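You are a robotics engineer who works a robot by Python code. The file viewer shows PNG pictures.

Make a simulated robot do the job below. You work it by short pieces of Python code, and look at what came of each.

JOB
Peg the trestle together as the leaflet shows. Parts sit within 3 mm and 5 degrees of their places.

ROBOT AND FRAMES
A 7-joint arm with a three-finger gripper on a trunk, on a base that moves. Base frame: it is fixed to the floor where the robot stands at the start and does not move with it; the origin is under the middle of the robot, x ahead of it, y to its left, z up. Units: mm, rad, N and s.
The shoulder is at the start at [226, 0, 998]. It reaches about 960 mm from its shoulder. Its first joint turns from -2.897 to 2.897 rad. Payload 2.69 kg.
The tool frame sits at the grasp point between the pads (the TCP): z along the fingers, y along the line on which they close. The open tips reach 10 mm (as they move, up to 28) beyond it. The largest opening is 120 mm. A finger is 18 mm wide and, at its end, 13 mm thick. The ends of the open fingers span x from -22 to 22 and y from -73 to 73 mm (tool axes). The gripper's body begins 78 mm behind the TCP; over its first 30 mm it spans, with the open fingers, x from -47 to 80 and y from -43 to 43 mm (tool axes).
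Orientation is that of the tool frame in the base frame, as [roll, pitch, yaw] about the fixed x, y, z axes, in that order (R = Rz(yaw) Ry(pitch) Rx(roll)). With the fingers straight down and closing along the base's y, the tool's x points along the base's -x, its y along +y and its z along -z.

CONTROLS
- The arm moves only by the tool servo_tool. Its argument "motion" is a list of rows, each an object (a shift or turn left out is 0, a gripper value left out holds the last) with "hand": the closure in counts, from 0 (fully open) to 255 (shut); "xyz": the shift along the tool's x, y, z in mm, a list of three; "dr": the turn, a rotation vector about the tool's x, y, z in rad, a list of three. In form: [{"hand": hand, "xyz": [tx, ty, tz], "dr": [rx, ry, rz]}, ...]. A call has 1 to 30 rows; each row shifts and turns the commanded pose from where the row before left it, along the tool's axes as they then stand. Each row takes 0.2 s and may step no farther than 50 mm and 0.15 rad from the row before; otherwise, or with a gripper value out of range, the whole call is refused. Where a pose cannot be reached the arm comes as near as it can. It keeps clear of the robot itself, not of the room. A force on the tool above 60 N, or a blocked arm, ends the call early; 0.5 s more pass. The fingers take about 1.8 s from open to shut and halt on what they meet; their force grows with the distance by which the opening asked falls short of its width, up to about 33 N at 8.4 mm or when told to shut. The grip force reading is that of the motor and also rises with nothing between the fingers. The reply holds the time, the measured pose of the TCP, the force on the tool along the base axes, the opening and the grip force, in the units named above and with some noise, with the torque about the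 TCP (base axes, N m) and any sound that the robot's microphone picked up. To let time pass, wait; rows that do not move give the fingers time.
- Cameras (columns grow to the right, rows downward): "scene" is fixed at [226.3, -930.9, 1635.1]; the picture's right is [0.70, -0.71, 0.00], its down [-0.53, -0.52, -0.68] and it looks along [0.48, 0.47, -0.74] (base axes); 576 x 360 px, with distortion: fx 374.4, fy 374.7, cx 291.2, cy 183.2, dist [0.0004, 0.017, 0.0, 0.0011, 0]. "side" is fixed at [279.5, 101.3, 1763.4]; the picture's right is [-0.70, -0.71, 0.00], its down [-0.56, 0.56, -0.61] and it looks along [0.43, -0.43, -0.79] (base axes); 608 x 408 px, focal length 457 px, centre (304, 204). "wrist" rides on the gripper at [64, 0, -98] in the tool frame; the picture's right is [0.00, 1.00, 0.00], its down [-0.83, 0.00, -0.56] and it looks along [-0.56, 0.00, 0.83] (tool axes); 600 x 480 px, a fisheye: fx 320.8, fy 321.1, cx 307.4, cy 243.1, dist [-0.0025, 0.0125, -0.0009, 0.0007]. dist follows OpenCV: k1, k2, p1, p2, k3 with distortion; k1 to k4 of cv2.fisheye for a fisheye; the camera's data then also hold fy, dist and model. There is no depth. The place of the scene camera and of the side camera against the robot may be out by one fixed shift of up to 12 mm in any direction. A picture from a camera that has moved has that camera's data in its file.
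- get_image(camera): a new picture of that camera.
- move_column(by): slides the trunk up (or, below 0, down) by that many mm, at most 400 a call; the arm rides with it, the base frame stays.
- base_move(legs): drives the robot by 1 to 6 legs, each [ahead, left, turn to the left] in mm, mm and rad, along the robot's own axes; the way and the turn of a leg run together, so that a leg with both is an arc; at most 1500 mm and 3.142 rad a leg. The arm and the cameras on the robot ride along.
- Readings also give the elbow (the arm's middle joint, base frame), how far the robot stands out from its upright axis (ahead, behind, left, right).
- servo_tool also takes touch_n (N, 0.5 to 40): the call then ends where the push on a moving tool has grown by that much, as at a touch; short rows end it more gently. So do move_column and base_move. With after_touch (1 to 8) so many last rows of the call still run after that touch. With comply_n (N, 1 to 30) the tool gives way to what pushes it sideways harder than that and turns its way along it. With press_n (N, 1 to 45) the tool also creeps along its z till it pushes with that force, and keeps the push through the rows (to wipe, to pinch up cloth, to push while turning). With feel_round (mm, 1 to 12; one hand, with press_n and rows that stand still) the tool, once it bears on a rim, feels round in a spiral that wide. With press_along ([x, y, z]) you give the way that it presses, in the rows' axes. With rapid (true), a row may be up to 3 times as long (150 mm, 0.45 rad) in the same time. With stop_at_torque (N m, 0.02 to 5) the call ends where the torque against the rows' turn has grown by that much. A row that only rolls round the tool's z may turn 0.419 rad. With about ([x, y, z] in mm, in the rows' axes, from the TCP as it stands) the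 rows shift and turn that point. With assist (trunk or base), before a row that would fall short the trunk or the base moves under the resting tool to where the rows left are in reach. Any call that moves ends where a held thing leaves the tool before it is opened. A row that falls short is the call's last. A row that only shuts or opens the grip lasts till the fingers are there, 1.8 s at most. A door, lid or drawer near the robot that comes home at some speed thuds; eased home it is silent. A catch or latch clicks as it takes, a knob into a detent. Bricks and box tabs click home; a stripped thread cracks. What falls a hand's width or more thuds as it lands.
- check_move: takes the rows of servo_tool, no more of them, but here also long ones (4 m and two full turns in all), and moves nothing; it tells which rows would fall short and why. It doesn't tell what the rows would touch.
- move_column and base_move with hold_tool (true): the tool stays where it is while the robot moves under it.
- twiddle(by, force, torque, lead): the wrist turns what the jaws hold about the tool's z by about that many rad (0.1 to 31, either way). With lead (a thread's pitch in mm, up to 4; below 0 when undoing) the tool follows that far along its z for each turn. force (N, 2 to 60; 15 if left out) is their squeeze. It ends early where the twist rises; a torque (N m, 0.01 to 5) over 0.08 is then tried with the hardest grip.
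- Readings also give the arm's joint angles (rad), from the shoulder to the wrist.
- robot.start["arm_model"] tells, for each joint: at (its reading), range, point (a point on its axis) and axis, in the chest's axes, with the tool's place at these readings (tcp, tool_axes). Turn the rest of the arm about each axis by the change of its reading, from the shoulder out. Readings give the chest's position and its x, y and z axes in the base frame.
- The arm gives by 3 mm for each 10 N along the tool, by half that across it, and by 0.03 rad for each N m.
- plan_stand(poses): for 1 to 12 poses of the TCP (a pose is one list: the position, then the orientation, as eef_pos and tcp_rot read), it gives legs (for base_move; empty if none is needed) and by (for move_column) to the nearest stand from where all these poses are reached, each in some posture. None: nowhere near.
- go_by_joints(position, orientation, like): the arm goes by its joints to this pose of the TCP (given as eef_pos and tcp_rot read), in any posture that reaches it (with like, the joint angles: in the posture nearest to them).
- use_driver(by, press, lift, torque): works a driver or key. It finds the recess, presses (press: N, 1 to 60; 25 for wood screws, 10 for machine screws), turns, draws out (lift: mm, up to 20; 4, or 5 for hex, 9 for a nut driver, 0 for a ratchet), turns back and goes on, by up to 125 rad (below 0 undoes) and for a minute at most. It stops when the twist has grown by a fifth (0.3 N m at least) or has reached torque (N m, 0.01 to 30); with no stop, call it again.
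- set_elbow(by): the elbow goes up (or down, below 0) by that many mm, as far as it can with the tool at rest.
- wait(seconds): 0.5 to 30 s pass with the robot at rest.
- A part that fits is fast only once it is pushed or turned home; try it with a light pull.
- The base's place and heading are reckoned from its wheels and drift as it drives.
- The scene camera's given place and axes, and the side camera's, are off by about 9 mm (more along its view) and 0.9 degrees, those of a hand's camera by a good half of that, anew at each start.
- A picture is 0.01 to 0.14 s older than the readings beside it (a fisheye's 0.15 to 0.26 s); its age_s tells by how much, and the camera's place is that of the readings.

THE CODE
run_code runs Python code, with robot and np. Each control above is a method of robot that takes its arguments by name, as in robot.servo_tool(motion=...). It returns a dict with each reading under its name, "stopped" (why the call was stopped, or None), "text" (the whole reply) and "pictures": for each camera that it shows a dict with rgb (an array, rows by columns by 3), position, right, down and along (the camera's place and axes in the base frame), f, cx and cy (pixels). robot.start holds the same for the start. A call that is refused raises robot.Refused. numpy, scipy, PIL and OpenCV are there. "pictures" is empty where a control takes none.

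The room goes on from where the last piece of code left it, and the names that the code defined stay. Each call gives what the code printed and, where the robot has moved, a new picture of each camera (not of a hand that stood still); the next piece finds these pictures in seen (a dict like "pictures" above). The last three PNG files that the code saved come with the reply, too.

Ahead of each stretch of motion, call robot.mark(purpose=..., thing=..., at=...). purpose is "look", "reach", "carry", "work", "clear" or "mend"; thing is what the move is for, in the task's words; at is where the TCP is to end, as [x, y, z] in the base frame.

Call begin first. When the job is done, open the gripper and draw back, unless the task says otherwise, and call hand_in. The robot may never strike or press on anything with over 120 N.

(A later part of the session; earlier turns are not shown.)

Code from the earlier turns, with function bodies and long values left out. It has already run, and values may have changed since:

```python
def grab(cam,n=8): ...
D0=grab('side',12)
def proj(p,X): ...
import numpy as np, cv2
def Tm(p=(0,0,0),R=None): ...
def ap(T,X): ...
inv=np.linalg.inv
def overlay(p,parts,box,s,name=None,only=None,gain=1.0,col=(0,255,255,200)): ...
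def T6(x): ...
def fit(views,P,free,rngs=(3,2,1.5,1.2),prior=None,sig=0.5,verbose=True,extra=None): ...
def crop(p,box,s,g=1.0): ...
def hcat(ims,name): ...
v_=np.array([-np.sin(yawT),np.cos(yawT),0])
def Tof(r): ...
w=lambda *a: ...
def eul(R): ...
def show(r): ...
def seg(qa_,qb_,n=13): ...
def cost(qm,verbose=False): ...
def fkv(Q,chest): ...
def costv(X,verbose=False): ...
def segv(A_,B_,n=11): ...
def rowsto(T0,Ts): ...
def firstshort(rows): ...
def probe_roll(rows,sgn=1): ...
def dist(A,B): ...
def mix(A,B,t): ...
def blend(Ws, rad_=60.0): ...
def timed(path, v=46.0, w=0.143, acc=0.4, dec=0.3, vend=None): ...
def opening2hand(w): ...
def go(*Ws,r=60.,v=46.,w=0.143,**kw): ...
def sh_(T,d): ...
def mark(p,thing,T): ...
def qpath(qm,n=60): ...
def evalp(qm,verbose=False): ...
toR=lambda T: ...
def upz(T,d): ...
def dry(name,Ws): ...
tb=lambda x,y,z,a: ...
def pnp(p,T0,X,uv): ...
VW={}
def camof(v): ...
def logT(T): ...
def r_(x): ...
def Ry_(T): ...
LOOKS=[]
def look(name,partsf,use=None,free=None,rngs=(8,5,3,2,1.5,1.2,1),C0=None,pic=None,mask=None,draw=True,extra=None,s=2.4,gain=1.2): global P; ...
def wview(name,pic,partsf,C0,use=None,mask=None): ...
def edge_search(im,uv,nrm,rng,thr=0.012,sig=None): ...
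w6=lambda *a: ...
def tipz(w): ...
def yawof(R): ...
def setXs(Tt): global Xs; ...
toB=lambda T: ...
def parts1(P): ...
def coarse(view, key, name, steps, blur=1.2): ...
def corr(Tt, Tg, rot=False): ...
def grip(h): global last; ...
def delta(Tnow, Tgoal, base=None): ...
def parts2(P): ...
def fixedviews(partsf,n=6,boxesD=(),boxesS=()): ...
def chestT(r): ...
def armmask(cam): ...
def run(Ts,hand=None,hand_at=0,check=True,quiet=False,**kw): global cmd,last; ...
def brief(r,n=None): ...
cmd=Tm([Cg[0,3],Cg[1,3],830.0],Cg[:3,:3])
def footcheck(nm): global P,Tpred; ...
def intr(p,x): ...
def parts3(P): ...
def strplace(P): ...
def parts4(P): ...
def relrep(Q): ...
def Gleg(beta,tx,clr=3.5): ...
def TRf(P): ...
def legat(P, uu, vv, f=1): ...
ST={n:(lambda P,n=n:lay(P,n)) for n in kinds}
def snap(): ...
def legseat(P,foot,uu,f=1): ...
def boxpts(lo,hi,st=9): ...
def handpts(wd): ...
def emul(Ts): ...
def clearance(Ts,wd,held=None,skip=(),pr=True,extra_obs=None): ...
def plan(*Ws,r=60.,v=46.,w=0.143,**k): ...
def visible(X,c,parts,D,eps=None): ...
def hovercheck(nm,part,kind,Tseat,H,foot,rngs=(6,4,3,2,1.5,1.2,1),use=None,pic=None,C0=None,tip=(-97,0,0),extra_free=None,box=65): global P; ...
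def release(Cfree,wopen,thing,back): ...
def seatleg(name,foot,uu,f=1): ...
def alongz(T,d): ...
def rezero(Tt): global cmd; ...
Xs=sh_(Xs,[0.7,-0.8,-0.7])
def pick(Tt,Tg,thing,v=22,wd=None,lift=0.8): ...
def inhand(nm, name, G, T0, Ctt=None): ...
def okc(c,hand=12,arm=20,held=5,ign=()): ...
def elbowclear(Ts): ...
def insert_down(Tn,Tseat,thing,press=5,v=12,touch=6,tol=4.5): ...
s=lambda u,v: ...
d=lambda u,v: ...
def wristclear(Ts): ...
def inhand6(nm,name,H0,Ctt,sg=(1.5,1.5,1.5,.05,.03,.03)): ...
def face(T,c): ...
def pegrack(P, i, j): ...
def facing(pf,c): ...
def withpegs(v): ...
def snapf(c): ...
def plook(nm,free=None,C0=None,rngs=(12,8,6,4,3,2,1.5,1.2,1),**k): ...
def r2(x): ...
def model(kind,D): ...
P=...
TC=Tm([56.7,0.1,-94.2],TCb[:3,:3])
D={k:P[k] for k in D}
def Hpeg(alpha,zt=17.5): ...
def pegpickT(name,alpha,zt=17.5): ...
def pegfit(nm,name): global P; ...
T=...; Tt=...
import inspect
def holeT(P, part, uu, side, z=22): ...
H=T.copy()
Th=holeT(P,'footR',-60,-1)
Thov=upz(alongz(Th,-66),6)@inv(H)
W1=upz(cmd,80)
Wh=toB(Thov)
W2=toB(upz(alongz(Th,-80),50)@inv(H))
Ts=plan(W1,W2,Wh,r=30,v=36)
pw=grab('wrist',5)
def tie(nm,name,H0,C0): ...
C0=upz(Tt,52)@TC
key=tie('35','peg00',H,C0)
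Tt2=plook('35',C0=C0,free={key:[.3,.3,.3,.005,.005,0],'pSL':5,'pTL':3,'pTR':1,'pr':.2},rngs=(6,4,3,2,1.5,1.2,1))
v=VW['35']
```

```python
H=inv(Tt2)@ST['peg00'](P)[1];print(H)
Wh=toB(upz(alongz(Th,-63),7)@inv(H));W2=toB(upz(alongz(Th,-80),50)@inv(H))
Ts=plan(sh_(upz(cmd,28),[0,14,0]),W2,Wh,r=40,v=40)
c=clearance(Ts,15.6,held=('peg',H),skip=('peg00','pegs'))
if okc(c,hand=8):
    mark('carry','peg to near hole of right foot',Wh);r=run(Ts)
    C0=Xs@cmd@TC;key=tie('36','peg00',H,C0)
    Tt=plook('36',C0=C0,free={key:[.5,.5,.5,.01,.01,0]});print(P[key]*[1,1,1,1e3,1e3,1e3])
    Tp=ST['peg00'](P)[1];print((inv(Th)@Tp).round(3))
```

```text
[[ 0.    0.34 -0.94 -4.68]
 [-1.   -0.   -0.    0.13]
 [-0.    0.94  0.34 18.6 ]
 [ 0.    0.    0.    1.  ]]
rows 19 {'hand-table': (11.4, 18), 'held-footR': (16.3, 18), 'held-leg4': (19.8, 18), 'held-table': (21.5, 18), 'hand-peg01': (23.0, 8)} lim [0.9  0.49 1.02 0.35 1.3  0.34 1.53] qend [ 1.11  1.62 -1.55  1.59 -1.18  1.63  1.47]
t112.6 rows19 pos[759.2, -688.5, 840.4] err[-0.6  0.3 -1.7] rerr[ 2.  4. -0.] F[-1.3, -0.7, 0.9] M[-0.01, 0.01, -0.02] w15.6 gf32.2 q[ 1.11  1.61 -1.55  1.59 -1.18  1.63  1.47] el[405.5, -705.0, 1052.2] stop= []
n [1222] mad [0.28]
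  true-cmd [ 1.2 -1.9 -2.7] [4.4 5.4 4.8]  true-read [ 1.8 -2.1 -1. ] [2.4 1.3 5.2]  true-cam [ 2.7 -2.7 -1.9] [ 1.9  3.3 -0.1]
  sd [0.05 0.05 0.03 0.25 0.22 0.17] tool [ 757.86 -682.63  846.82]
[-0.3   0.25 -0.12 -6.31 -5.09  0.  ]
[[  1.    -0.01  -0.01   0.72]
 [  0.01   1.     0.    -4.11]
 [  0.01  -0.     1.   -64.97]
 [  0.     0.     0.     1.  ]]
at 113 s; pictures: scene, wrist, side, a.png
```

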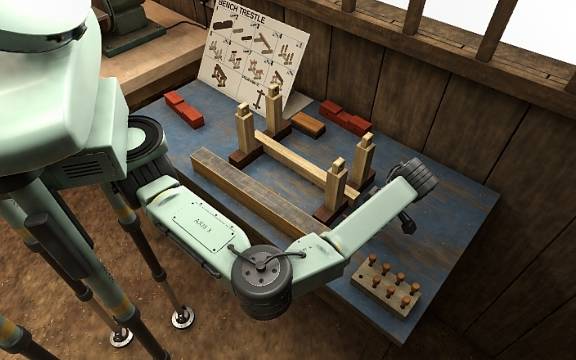

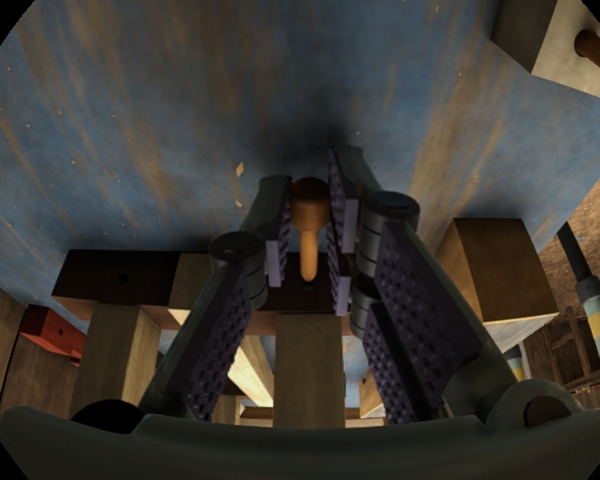

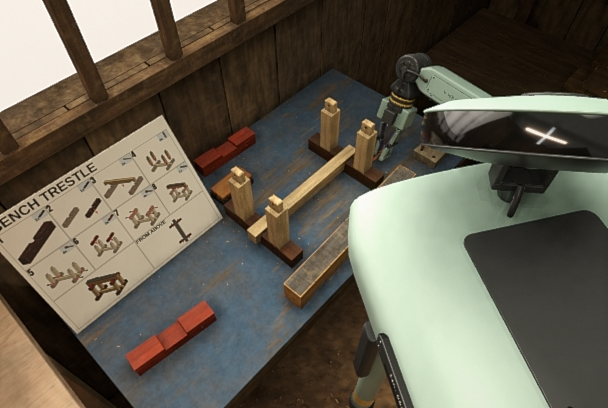

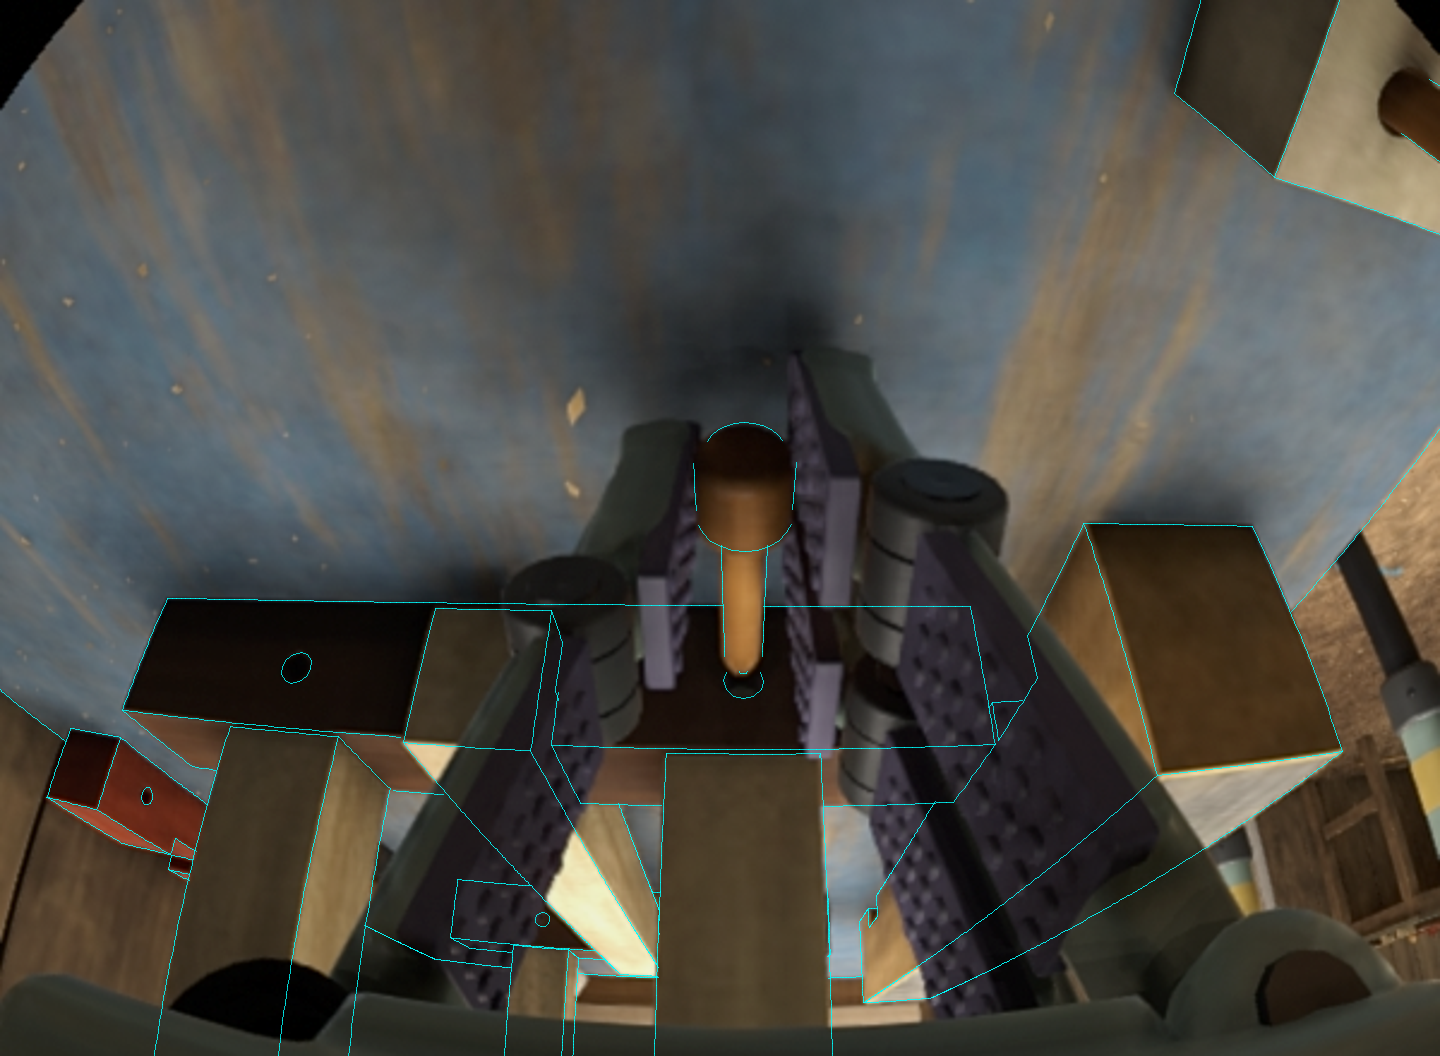

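```python
def lead(H,wd=15.6):
    X=ap(inv(H),handpts(wd));m=X[:,1]>-18
    return X[m,2].max(),(X[~m,2]-2).max(),X[:,1].max()
H=inv(Tt)@Tp;print(lead(H))
def pegin(Tp,Th,H,thing,gap=2.5,touch=4,up=0.3):
    L=max(lead(H)[:2])+gap
    # align the tip on the hole's axis; keep the hand's attitude
    Tg=upz(Th,up);Cs=delta(Tp,Tg);f=Xs[:3,:3].T@Th[:3,2]
    d0=-(inv(Th)@Tp)[2,3]
    mark('work',thing,sh_(Cs,-L*f))
    r=go(sh_(Cs,-min(d0-3,P['pSL']+6)*f),sh_(Cs,-L*f),r=2,v=10,touch_n=touch)
    print('head gap by command',round(float((Cs[:3,3]-cmd[:3,3])@f),1),'planned',round(L,1))
    return Cs,f,r
Cs,f,r=pegin(Tp,Th,H,'peg into near hole of right foot')
C0=Xs@cmd@inv(LOOKS[-1]['cmd'])@inv(Xs)@Tt@TC;key=tie('37','peg00',H,C0)
Tt=plook('37',C0=C0,free={key:[.5,.5,.5,.01,.01,0]});print(P[key]*[1,1,1,1e3,1e3,1e3])
Tp=ST['peg00'](P)[1];print((inv(Th)@Tp).round(3))
```

```text
(np.float64(19.629470587335287), np.float64(9.262999114765957), np.float64(17.809294277652707))
t114.8 rows7 pos[757.4, -645.9, 838.0] err[-0.1  0.1 -0.3] rerr[ 4.  4. -3.] F[0.2, 0.9, -0.8] M[-0.06, 0.0, 0.0] w15.6 gf32.8 q[ 1.14  1.61 -1.55  1.73 -1.18  1.58  1.59] el[397.6, -705.2, 1052.3] stop= []
head gap by command 22.1 planned 22.1
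n [1098] mad [0.25]
  true-cmd [ 0.9 -2.9 -4.1] [ 6.9  3.3 -1.5]  true-read [ 1.  -3.  -3.8] [ 2.5 -1.2  1.7]  true-cam [ 2.2 -1.5 -5.1] [ 1.5  3.5 -2. ]
  sd [0.05 0.04 0.04 0.26 0.24 0.16] tool [ 754.62 -640.91  841.58]
[ 0.3   0.1   0.06 -1.16 -0.6   0.  ]
[[  1.     0.     0.01  -0.01]
 [ -0.     1.    -0.     1.21]
 [ -0.01   0.     1.   -23.02]
 [  0.     0.     0.     1.  ]]
at 115 s; pictures: scene, wrist, side, a.png
```

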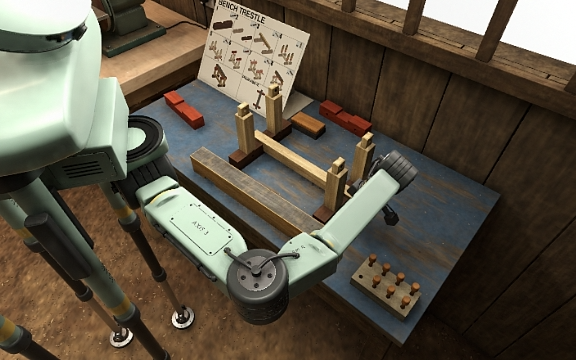

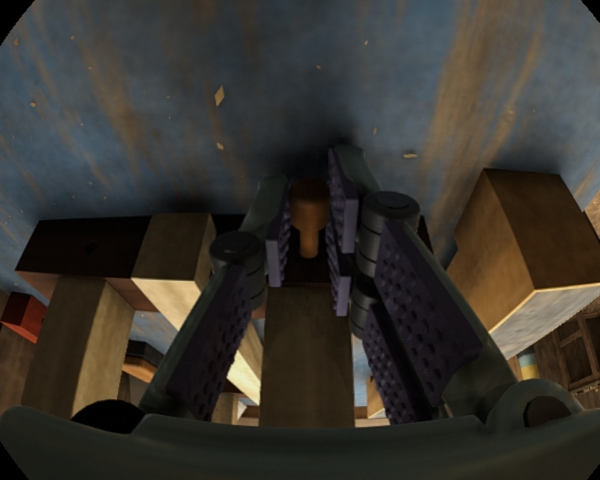

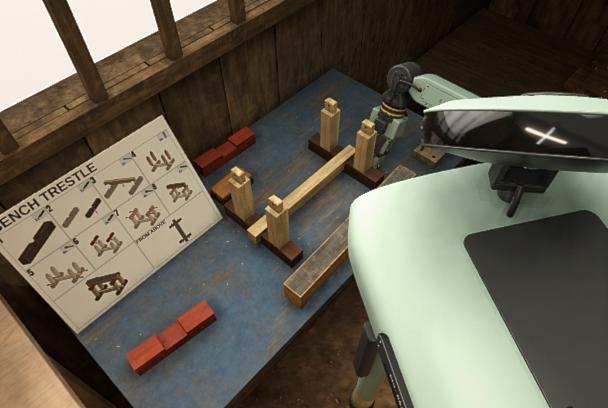

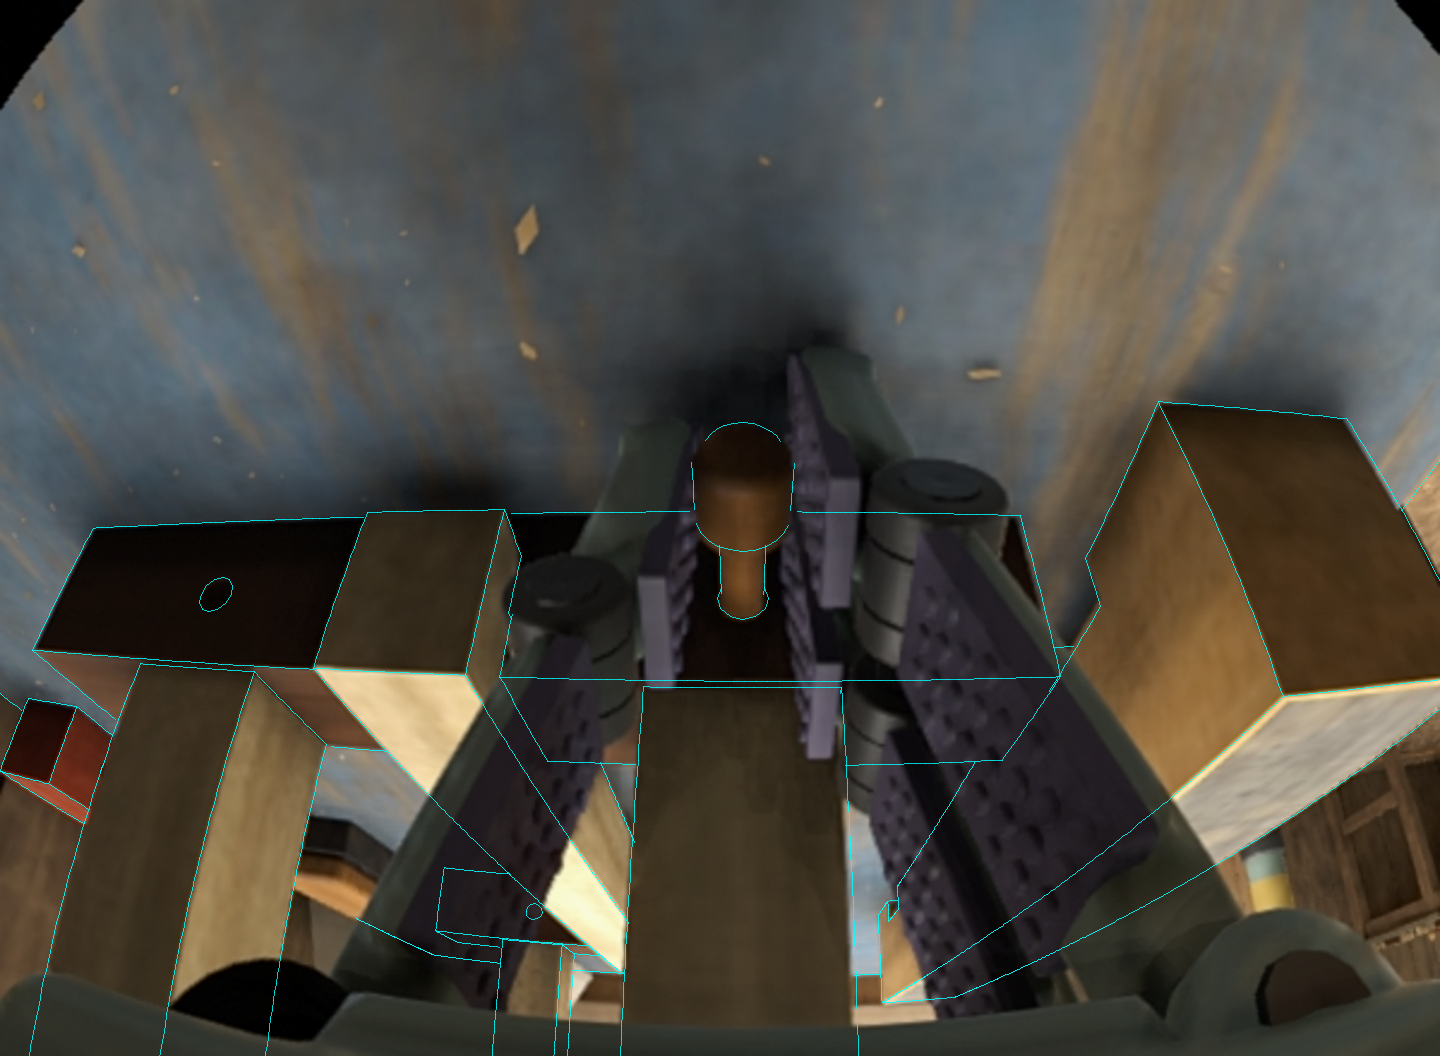

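```python
WO=24.
def fingerT(Tt,Th,x,y,z,wd=WO):
    c=np.array([-22,wd/2+6.0,tipz(wd)]);return Tm(ap(Th,[x,y,z])-Tt[:3,:3]@c,Tt[:3,:3])
def behind(Tt,Tp,Th,thing,low=1.0):
    gap=-(inv(Th)@Tp)[2,3];zb=-(15+gap+4.5)
    c=ap(inv(Th)@Tt,[-22,WO/2+6,tipz(WO)])
    A=delta(Tt,fingerT(Tt,Th,c[0],low,zb-1));B=delta(Tt,fingerT(Tt,Th,0,low,zb));Hm=delta(Tt,fingerT(Tt,Th,0,low,-15))
    mark('reach',thing,B);grip(opening2hand(WO))
    go(A,B,r=3,v=22)
    return Hm
Hm=behind(Tt,Tp,Th,'head of peg in right foot')
def freepeg(nm,name,Th,gap,C0):
    key='q'+name;P[key]=np.array([0,0.7,-gap,0,0,0.]);ST[name]=lambda P,Th=Th:('peg',Th@T6(P[key]))
    Tt=plook(nm,C0=C0,free={key:[.5,.7,3,.02,.01,0]});print('peg',P[key]*[1,1,1,1e3,1e3,1e3]);return Tt
def predT():
    L=LOOKS[-1];return Xs@cmd@inv(L['cmd'])@inv(Xs)@L['C']
Tt=freepeg('38','peg00',Th,23,predT())
print('corner',ap(inv(Th)@Tt,[-22,WO/2+6,tipz(WO)]))
v=VW['38'];crop(v['pic'] if 'pic' in v else grab('wrist',5),(230,130,430,350),5,1.9).save('b.png')
```

```text
t115.6 rowsNone pos[757.3, -645.9, 838.0] err[-0.2  0.1 -0.3] rerr[ 4.  4. -3.] F[0.6, -0.7, 0.6] M[-0.04, 0.02, -0.01] w24.2 gf0.0 q[ 1.14  1.61 -1.55  1.73 -1.18  1.58  1.58] el[397.6, -705.2, 1052.3] stop= ['mean force: [0.11, 0.09, -0.37]']
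t117.2 rows6 pos[776.4, -684.6, 839.7] err[-0.1 -0.1 -0.9] rerr[ 4.  4. -5.] F[-0.6, 0.0, -0.1] M[0.0, 0.0, 0.0] w24.2 gf0.1 q[ 1.07  1.61 -1.56  1.56 -1.18  1.62  1.48] el[421.2, -706.7, 1054.5] stop= []
n [1150] mad [0.24]
  true-cmd [-0.1 -1.2 -3.6] [7.6 4.2 0.5]  true-read [-0.  -1.2 -2.6] [ 3.2 -0.3  5.7]  true-cam [ 0.3 -1.5 -3.6] [ 3.2  0.5 -0.5]
  sd [0.06 0.05 0.05 0.23 0.22 0.18] tool [ 773.17 -677.52  844.48]
peg [ -0.43   0.32 -22.7    2.75  -1.79   0.  ]
corner [ -0.95   0.39 -40.86]
at 117 s; pictures: scene, wrist, side, a.png, b.png
```

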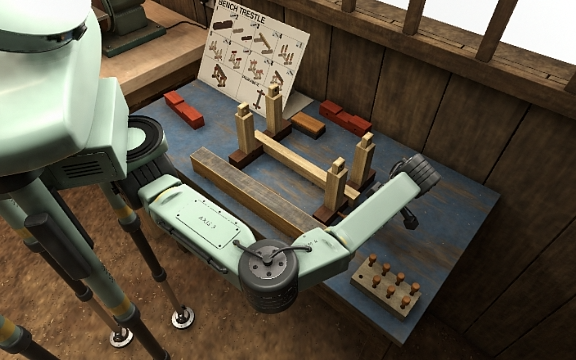

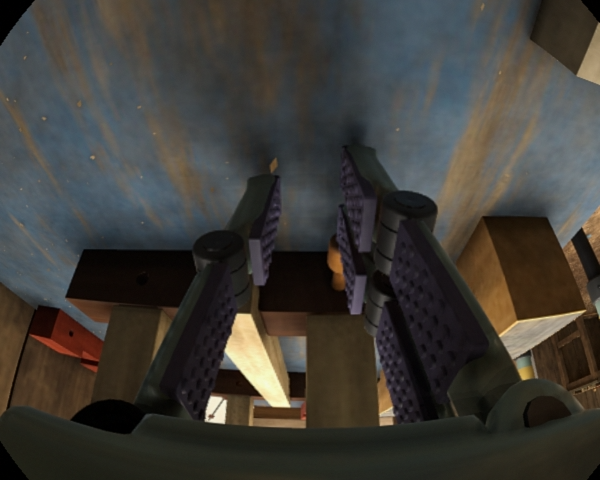

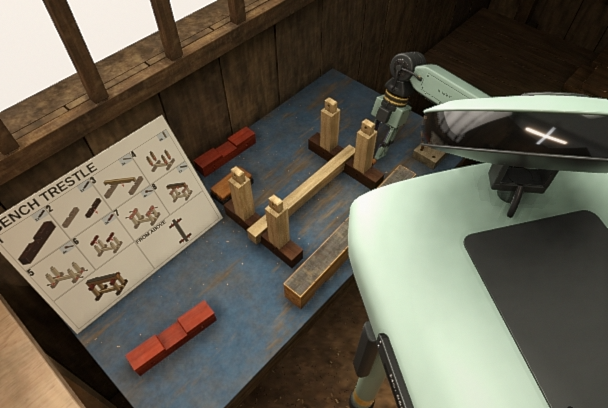

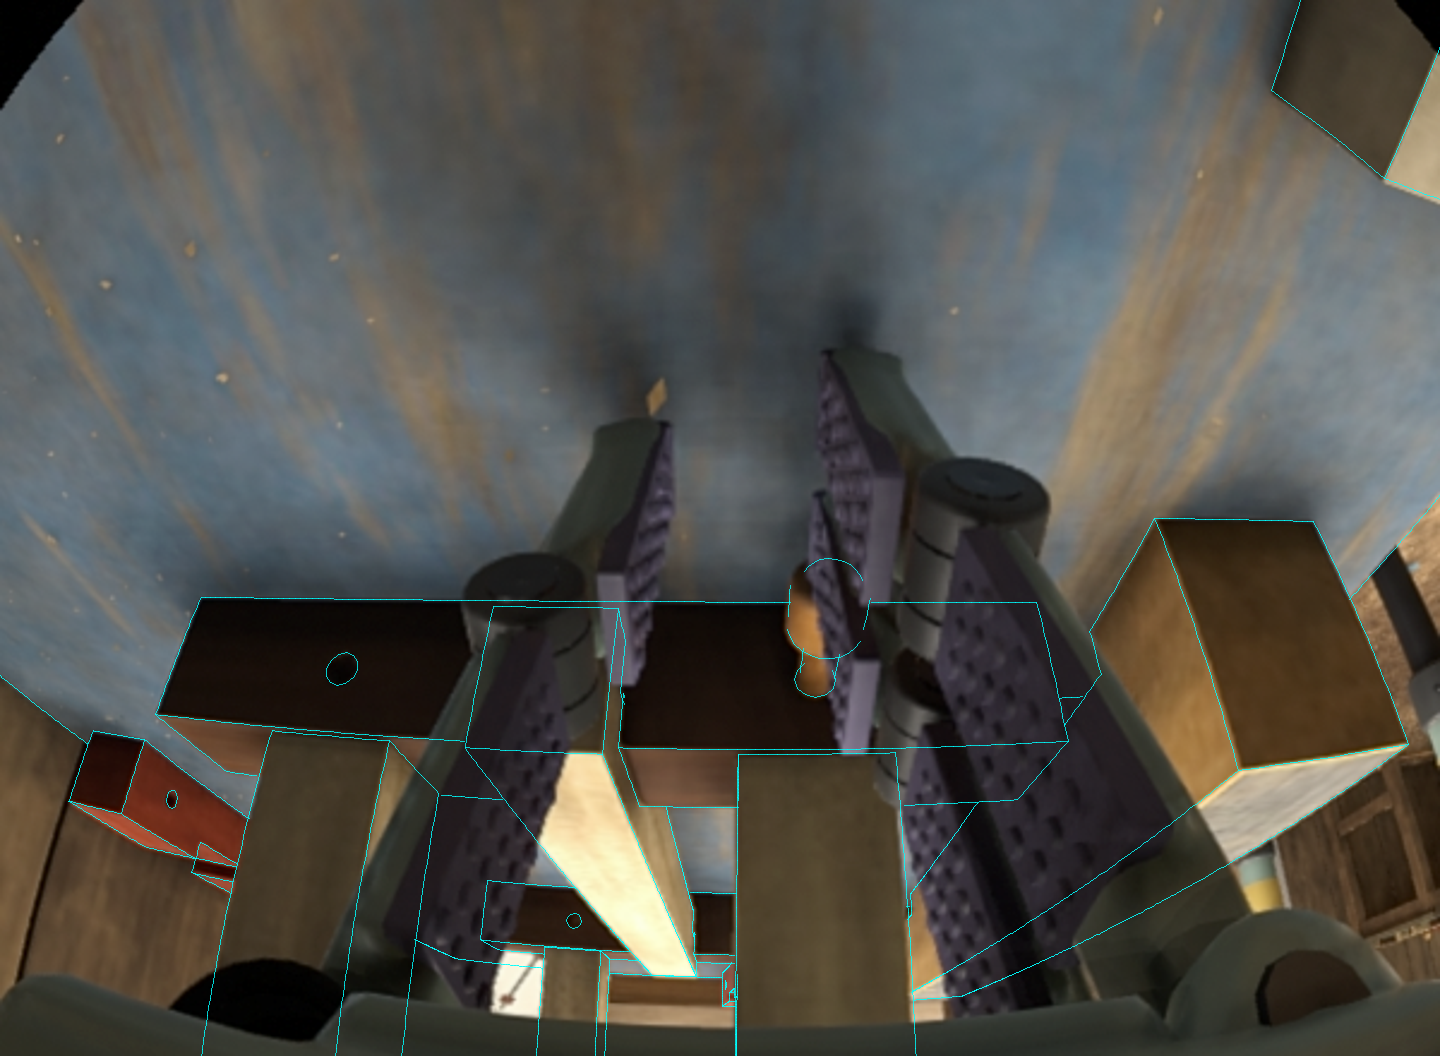

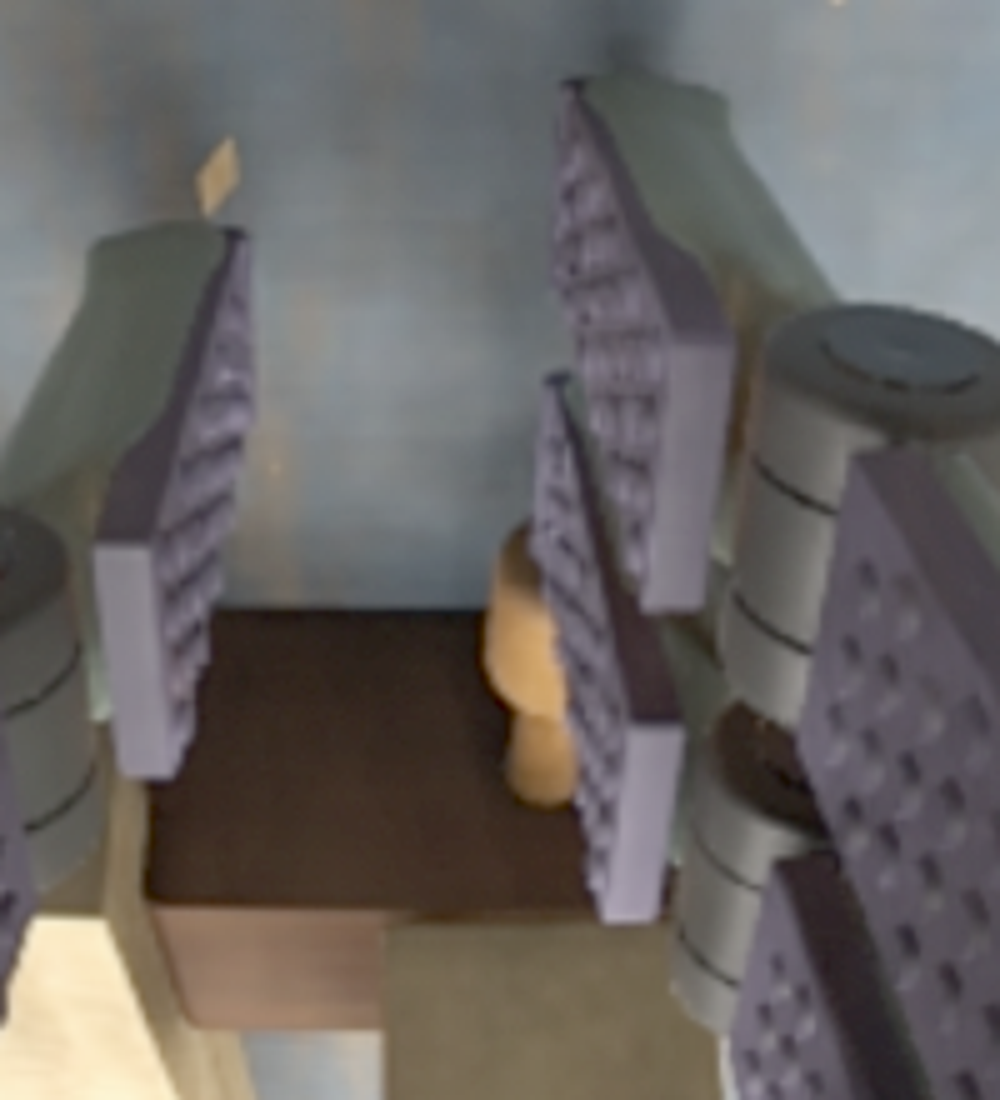

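```python
def pushhome(Tt,Th,thing,low=1.2,touch=5,over=3.5):
    c=ap(inv(Th)@Tt,[-22,WO/2+6,tipz(WO)]);Hm=delta(Tt,fingerT(Tt,Th,0,low,-15));f=Xs[:3,:3].T@Th[:3,2]
    d=c[2]+15;zs=list(np.linspace(d,-4,int(np.ceil((-4-d)/5))+1)[1:])+list(np.arange(-2.5,over+.1,1.5))
    mark('work',thing,Hm)
    r=run([sh_(Hm,z*f) for z in zs],touch_n=touch)
    print('cmd beyond home',round(float((cmd[:3,3]-Hm[:3,3])@f),1),r['text'][-300:] if 'sound' in r['text'] else '')
    return Hm,f,r
Hm,f,r=pushhome(Tt,Th,'peg home in right foot')
print(r['text'])
Tt=freepeg('39','peg00',Th,0,predT())
print('corner',ap(inv(Th)@Tt,[-22,WO/2+6,tipz(WO)]))
crop(grab('wrist',5),(230,130,430,350),5,1.9).save('b.png')
```

```text
t119.6 rows10 pos[776.7, -656.7, 839.3] err[ 0.2 -1.6 -0.5] rerr[ 0.  4. -3.] F[-1.0, -4.4, 0.6] M[-0.07, 0.03, 0.05] w24.2 gf0.5 q[ 1.08  1.62 -1.56  1.65 -1.17  1.59  1.56] el[416.3, -704.0, 1055.5] stop= []
cmd beyond home 3.5 
time_s: 119.6
eef_pos: [776.7, -656.7, 839.3]
tcp_rot: [-3.141, 0.352, -1.549]
contact_force: [-1.0, -4.4, 0.6]
ft_torque: [-0.07, 0.03, 0.05]
grip_width: 24.2
grip_force: 0.5
joint angles: [1.08, 1.616, -1.555, 1.651, -1.173, 1.587, 1.559]
elbow: [416.3, -704.0, 1055.5]
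joints allow a turn about the tool's z of: [1.745, -4.538]
trunk travel left (down, up): [-615.0, -2.0]
robot x, y, heading: [217.6, -222.7, -0.572]
stands out: [804.0, 306.0, 306.0, 367.0]
chest position: [324.9, -290.8, 1037.4]
chest axes: [[0.8445, -0.5356, -0.0001], [0.5356, 0.8445, 0.0002], [0.0, -0.0002, 1.0]]
n [1063] mad [0.29]
  true-cmd [ 2.  -3.5 -3.5] [4.7 5.  3.2]  true-read [ 1.8 -2.  -3. ] [4.3 0.7 6.4]  true-cam [ 2.7 -2.4 -3.5] [ 2.7  4.4 -0.2]
  sd [0.06 0.05 0.04 0.28 0.26 0.18] tool [ 774.83 -650.45  843.69]
peg [ 0.06  0.64  1.21 -0.98  0.58  0.  ]
corner [  1.84   1.25 -13.99]
at 120 s; pictures: scene, wrist, side, a.png, b.png
```

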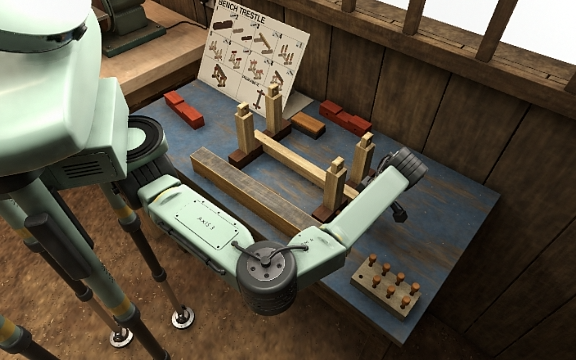

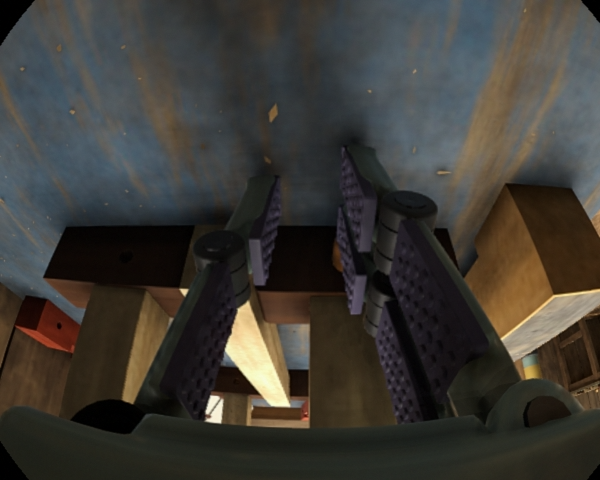

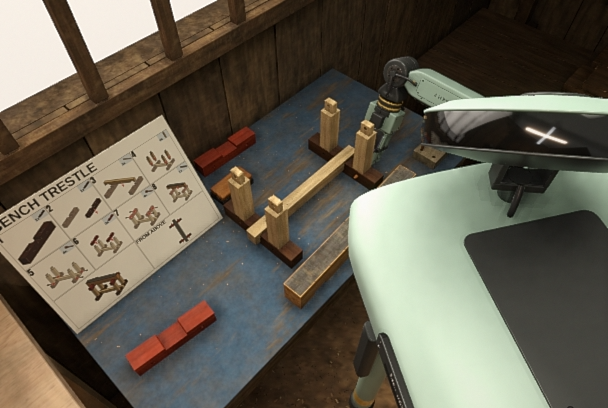

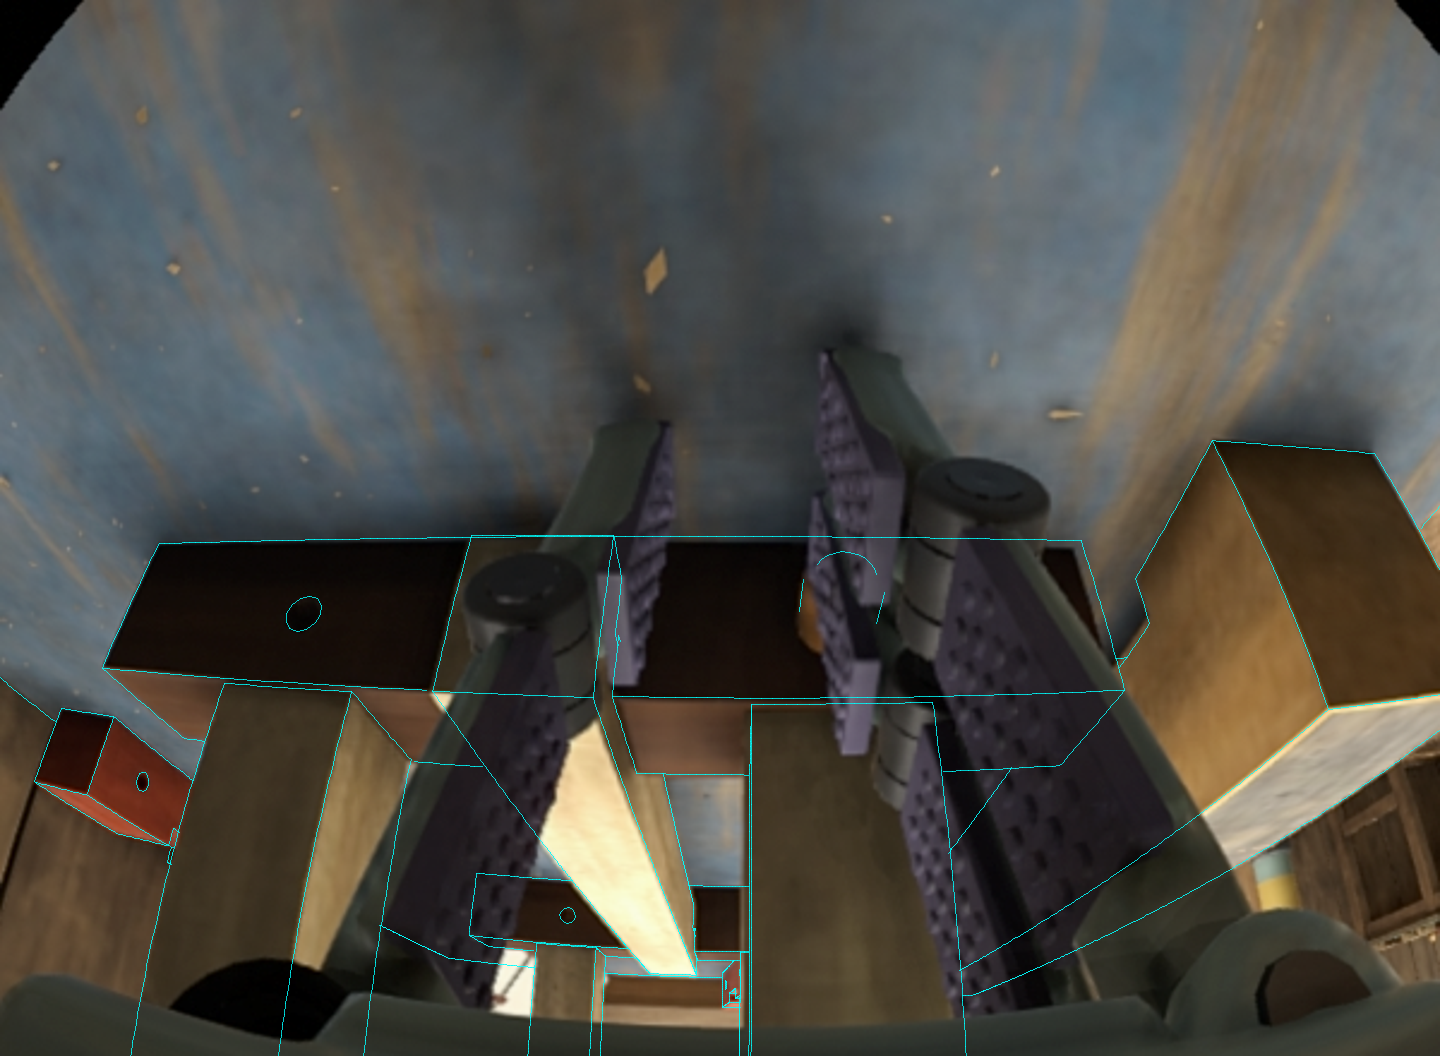

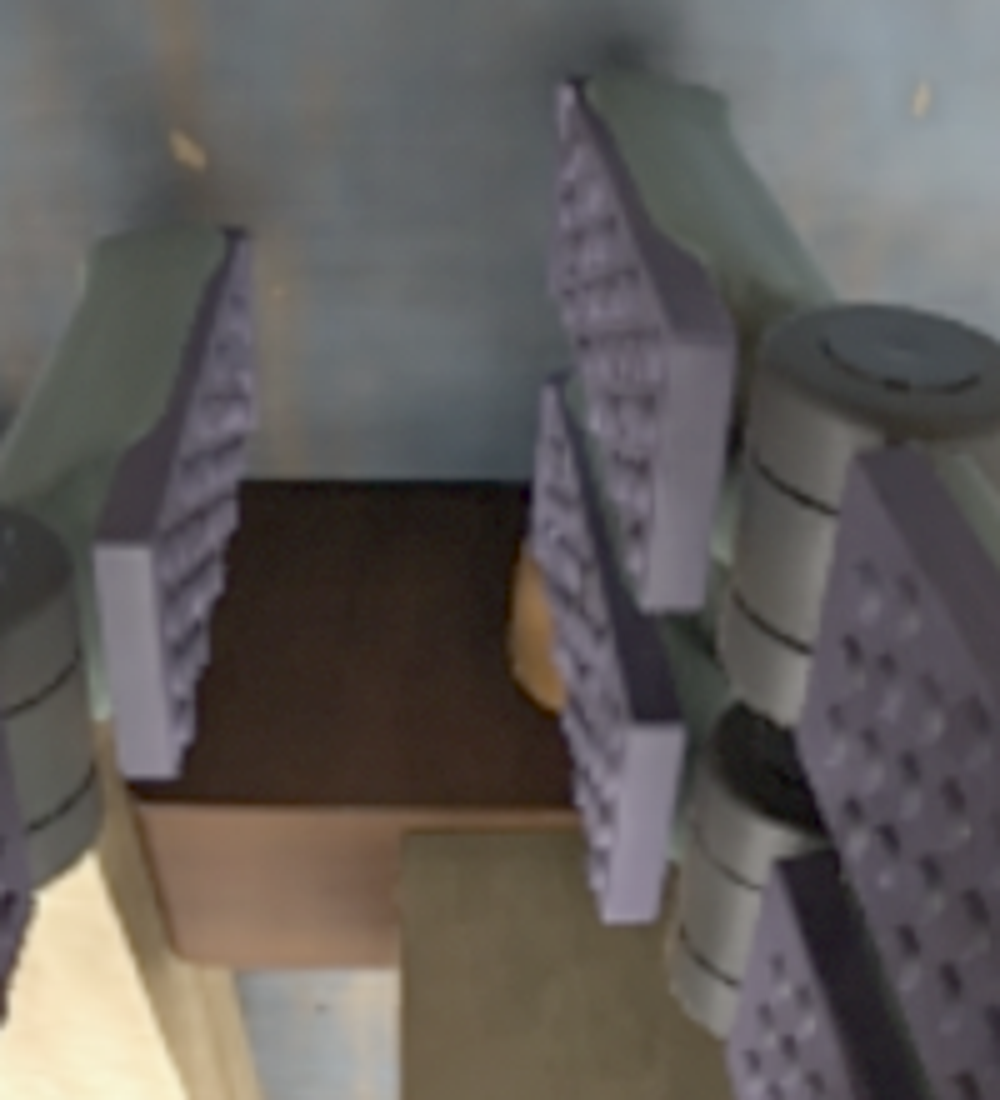

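```python
HOLES={'RN':('footR',-60,-1,22),'RF':('footR',60,-1,22),'LN':('footL',-60,1,22),'LF':('footL',60,1,22)}
def seatpeg(name,h,gap=0):
    key='q'+name;P[key]=np.array([0,0.6,-gap,0,0,0.]);ST[name]=lambda P:('peg',holeT(P,*HOLES[h])@T6(P[key]));return key
key=seatpeg('peg00','RN')
print(P['footR1'],P['footL1'],P['str2'])
C0=camof(VW['39'])
Tt=plook('39b',C0=C0,free={key:[.3,.3,3,.005,.005,0],'footR1':[1,2,1],'footL1':[1,1,.5],'str2':[1,1,.5]},rngs=(3,2,1.5,1.2,1))
print(P['footR1'],P['footL1'],P['str2'],P[key],fit.sd[key])
fS,fD=fixedviews(snapf(D0['position']),n=10)
cam=fD['cam'](P);u=proj(cam,ST['peg00'](P)[1][:3,3])[0].astype(int)
a=overlay(cam,fD['parts'](P),(u[0]-40,u[1]-35,u[0]+25,u[1]+30),11,gain=1.5);b=crop(fD['pic'],(u[0]-40,u[1]-35,u[0]+25,u[1]+30),11,1.5);hcat([a,b],'b.png')
v=VW['39b'];overlay(v['cam'](P),v['parts'](P),(280,190,420,320),7,'c.png',gain=1.9)
```

```text
[ 812.1  -584.35    2.61] [ 799.69 -263.78    2.3 ] [ 806.38 -424.44   92.15]
n [1171] mad [0.19]
  true-cmd [ 1.3 -3.1 -3.7] [5.  3.6 1.2]  true-read [ 1.1 -1.5 -3.2] [ 4.6 -0.7  4.4]  true-cam [ 2.1 -1.9 -3.7] [ 3.   3.  -2.2]
  sd [0.13 0.07 0.08 0.34 0.39 0.24] tool [ 774.19 -649.98  843.57]
[ 811.87 -582.79    1.91] [ 799.76 -263.37    2.19] [ 806.52 -422.78   92.19] [ 0.05  0.6   0.86 -0.    0.    0.  ] [0.14 0.3  0.77 0.   0.  ]
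at 120 s; pictures: a.png, b.png, c.png
```

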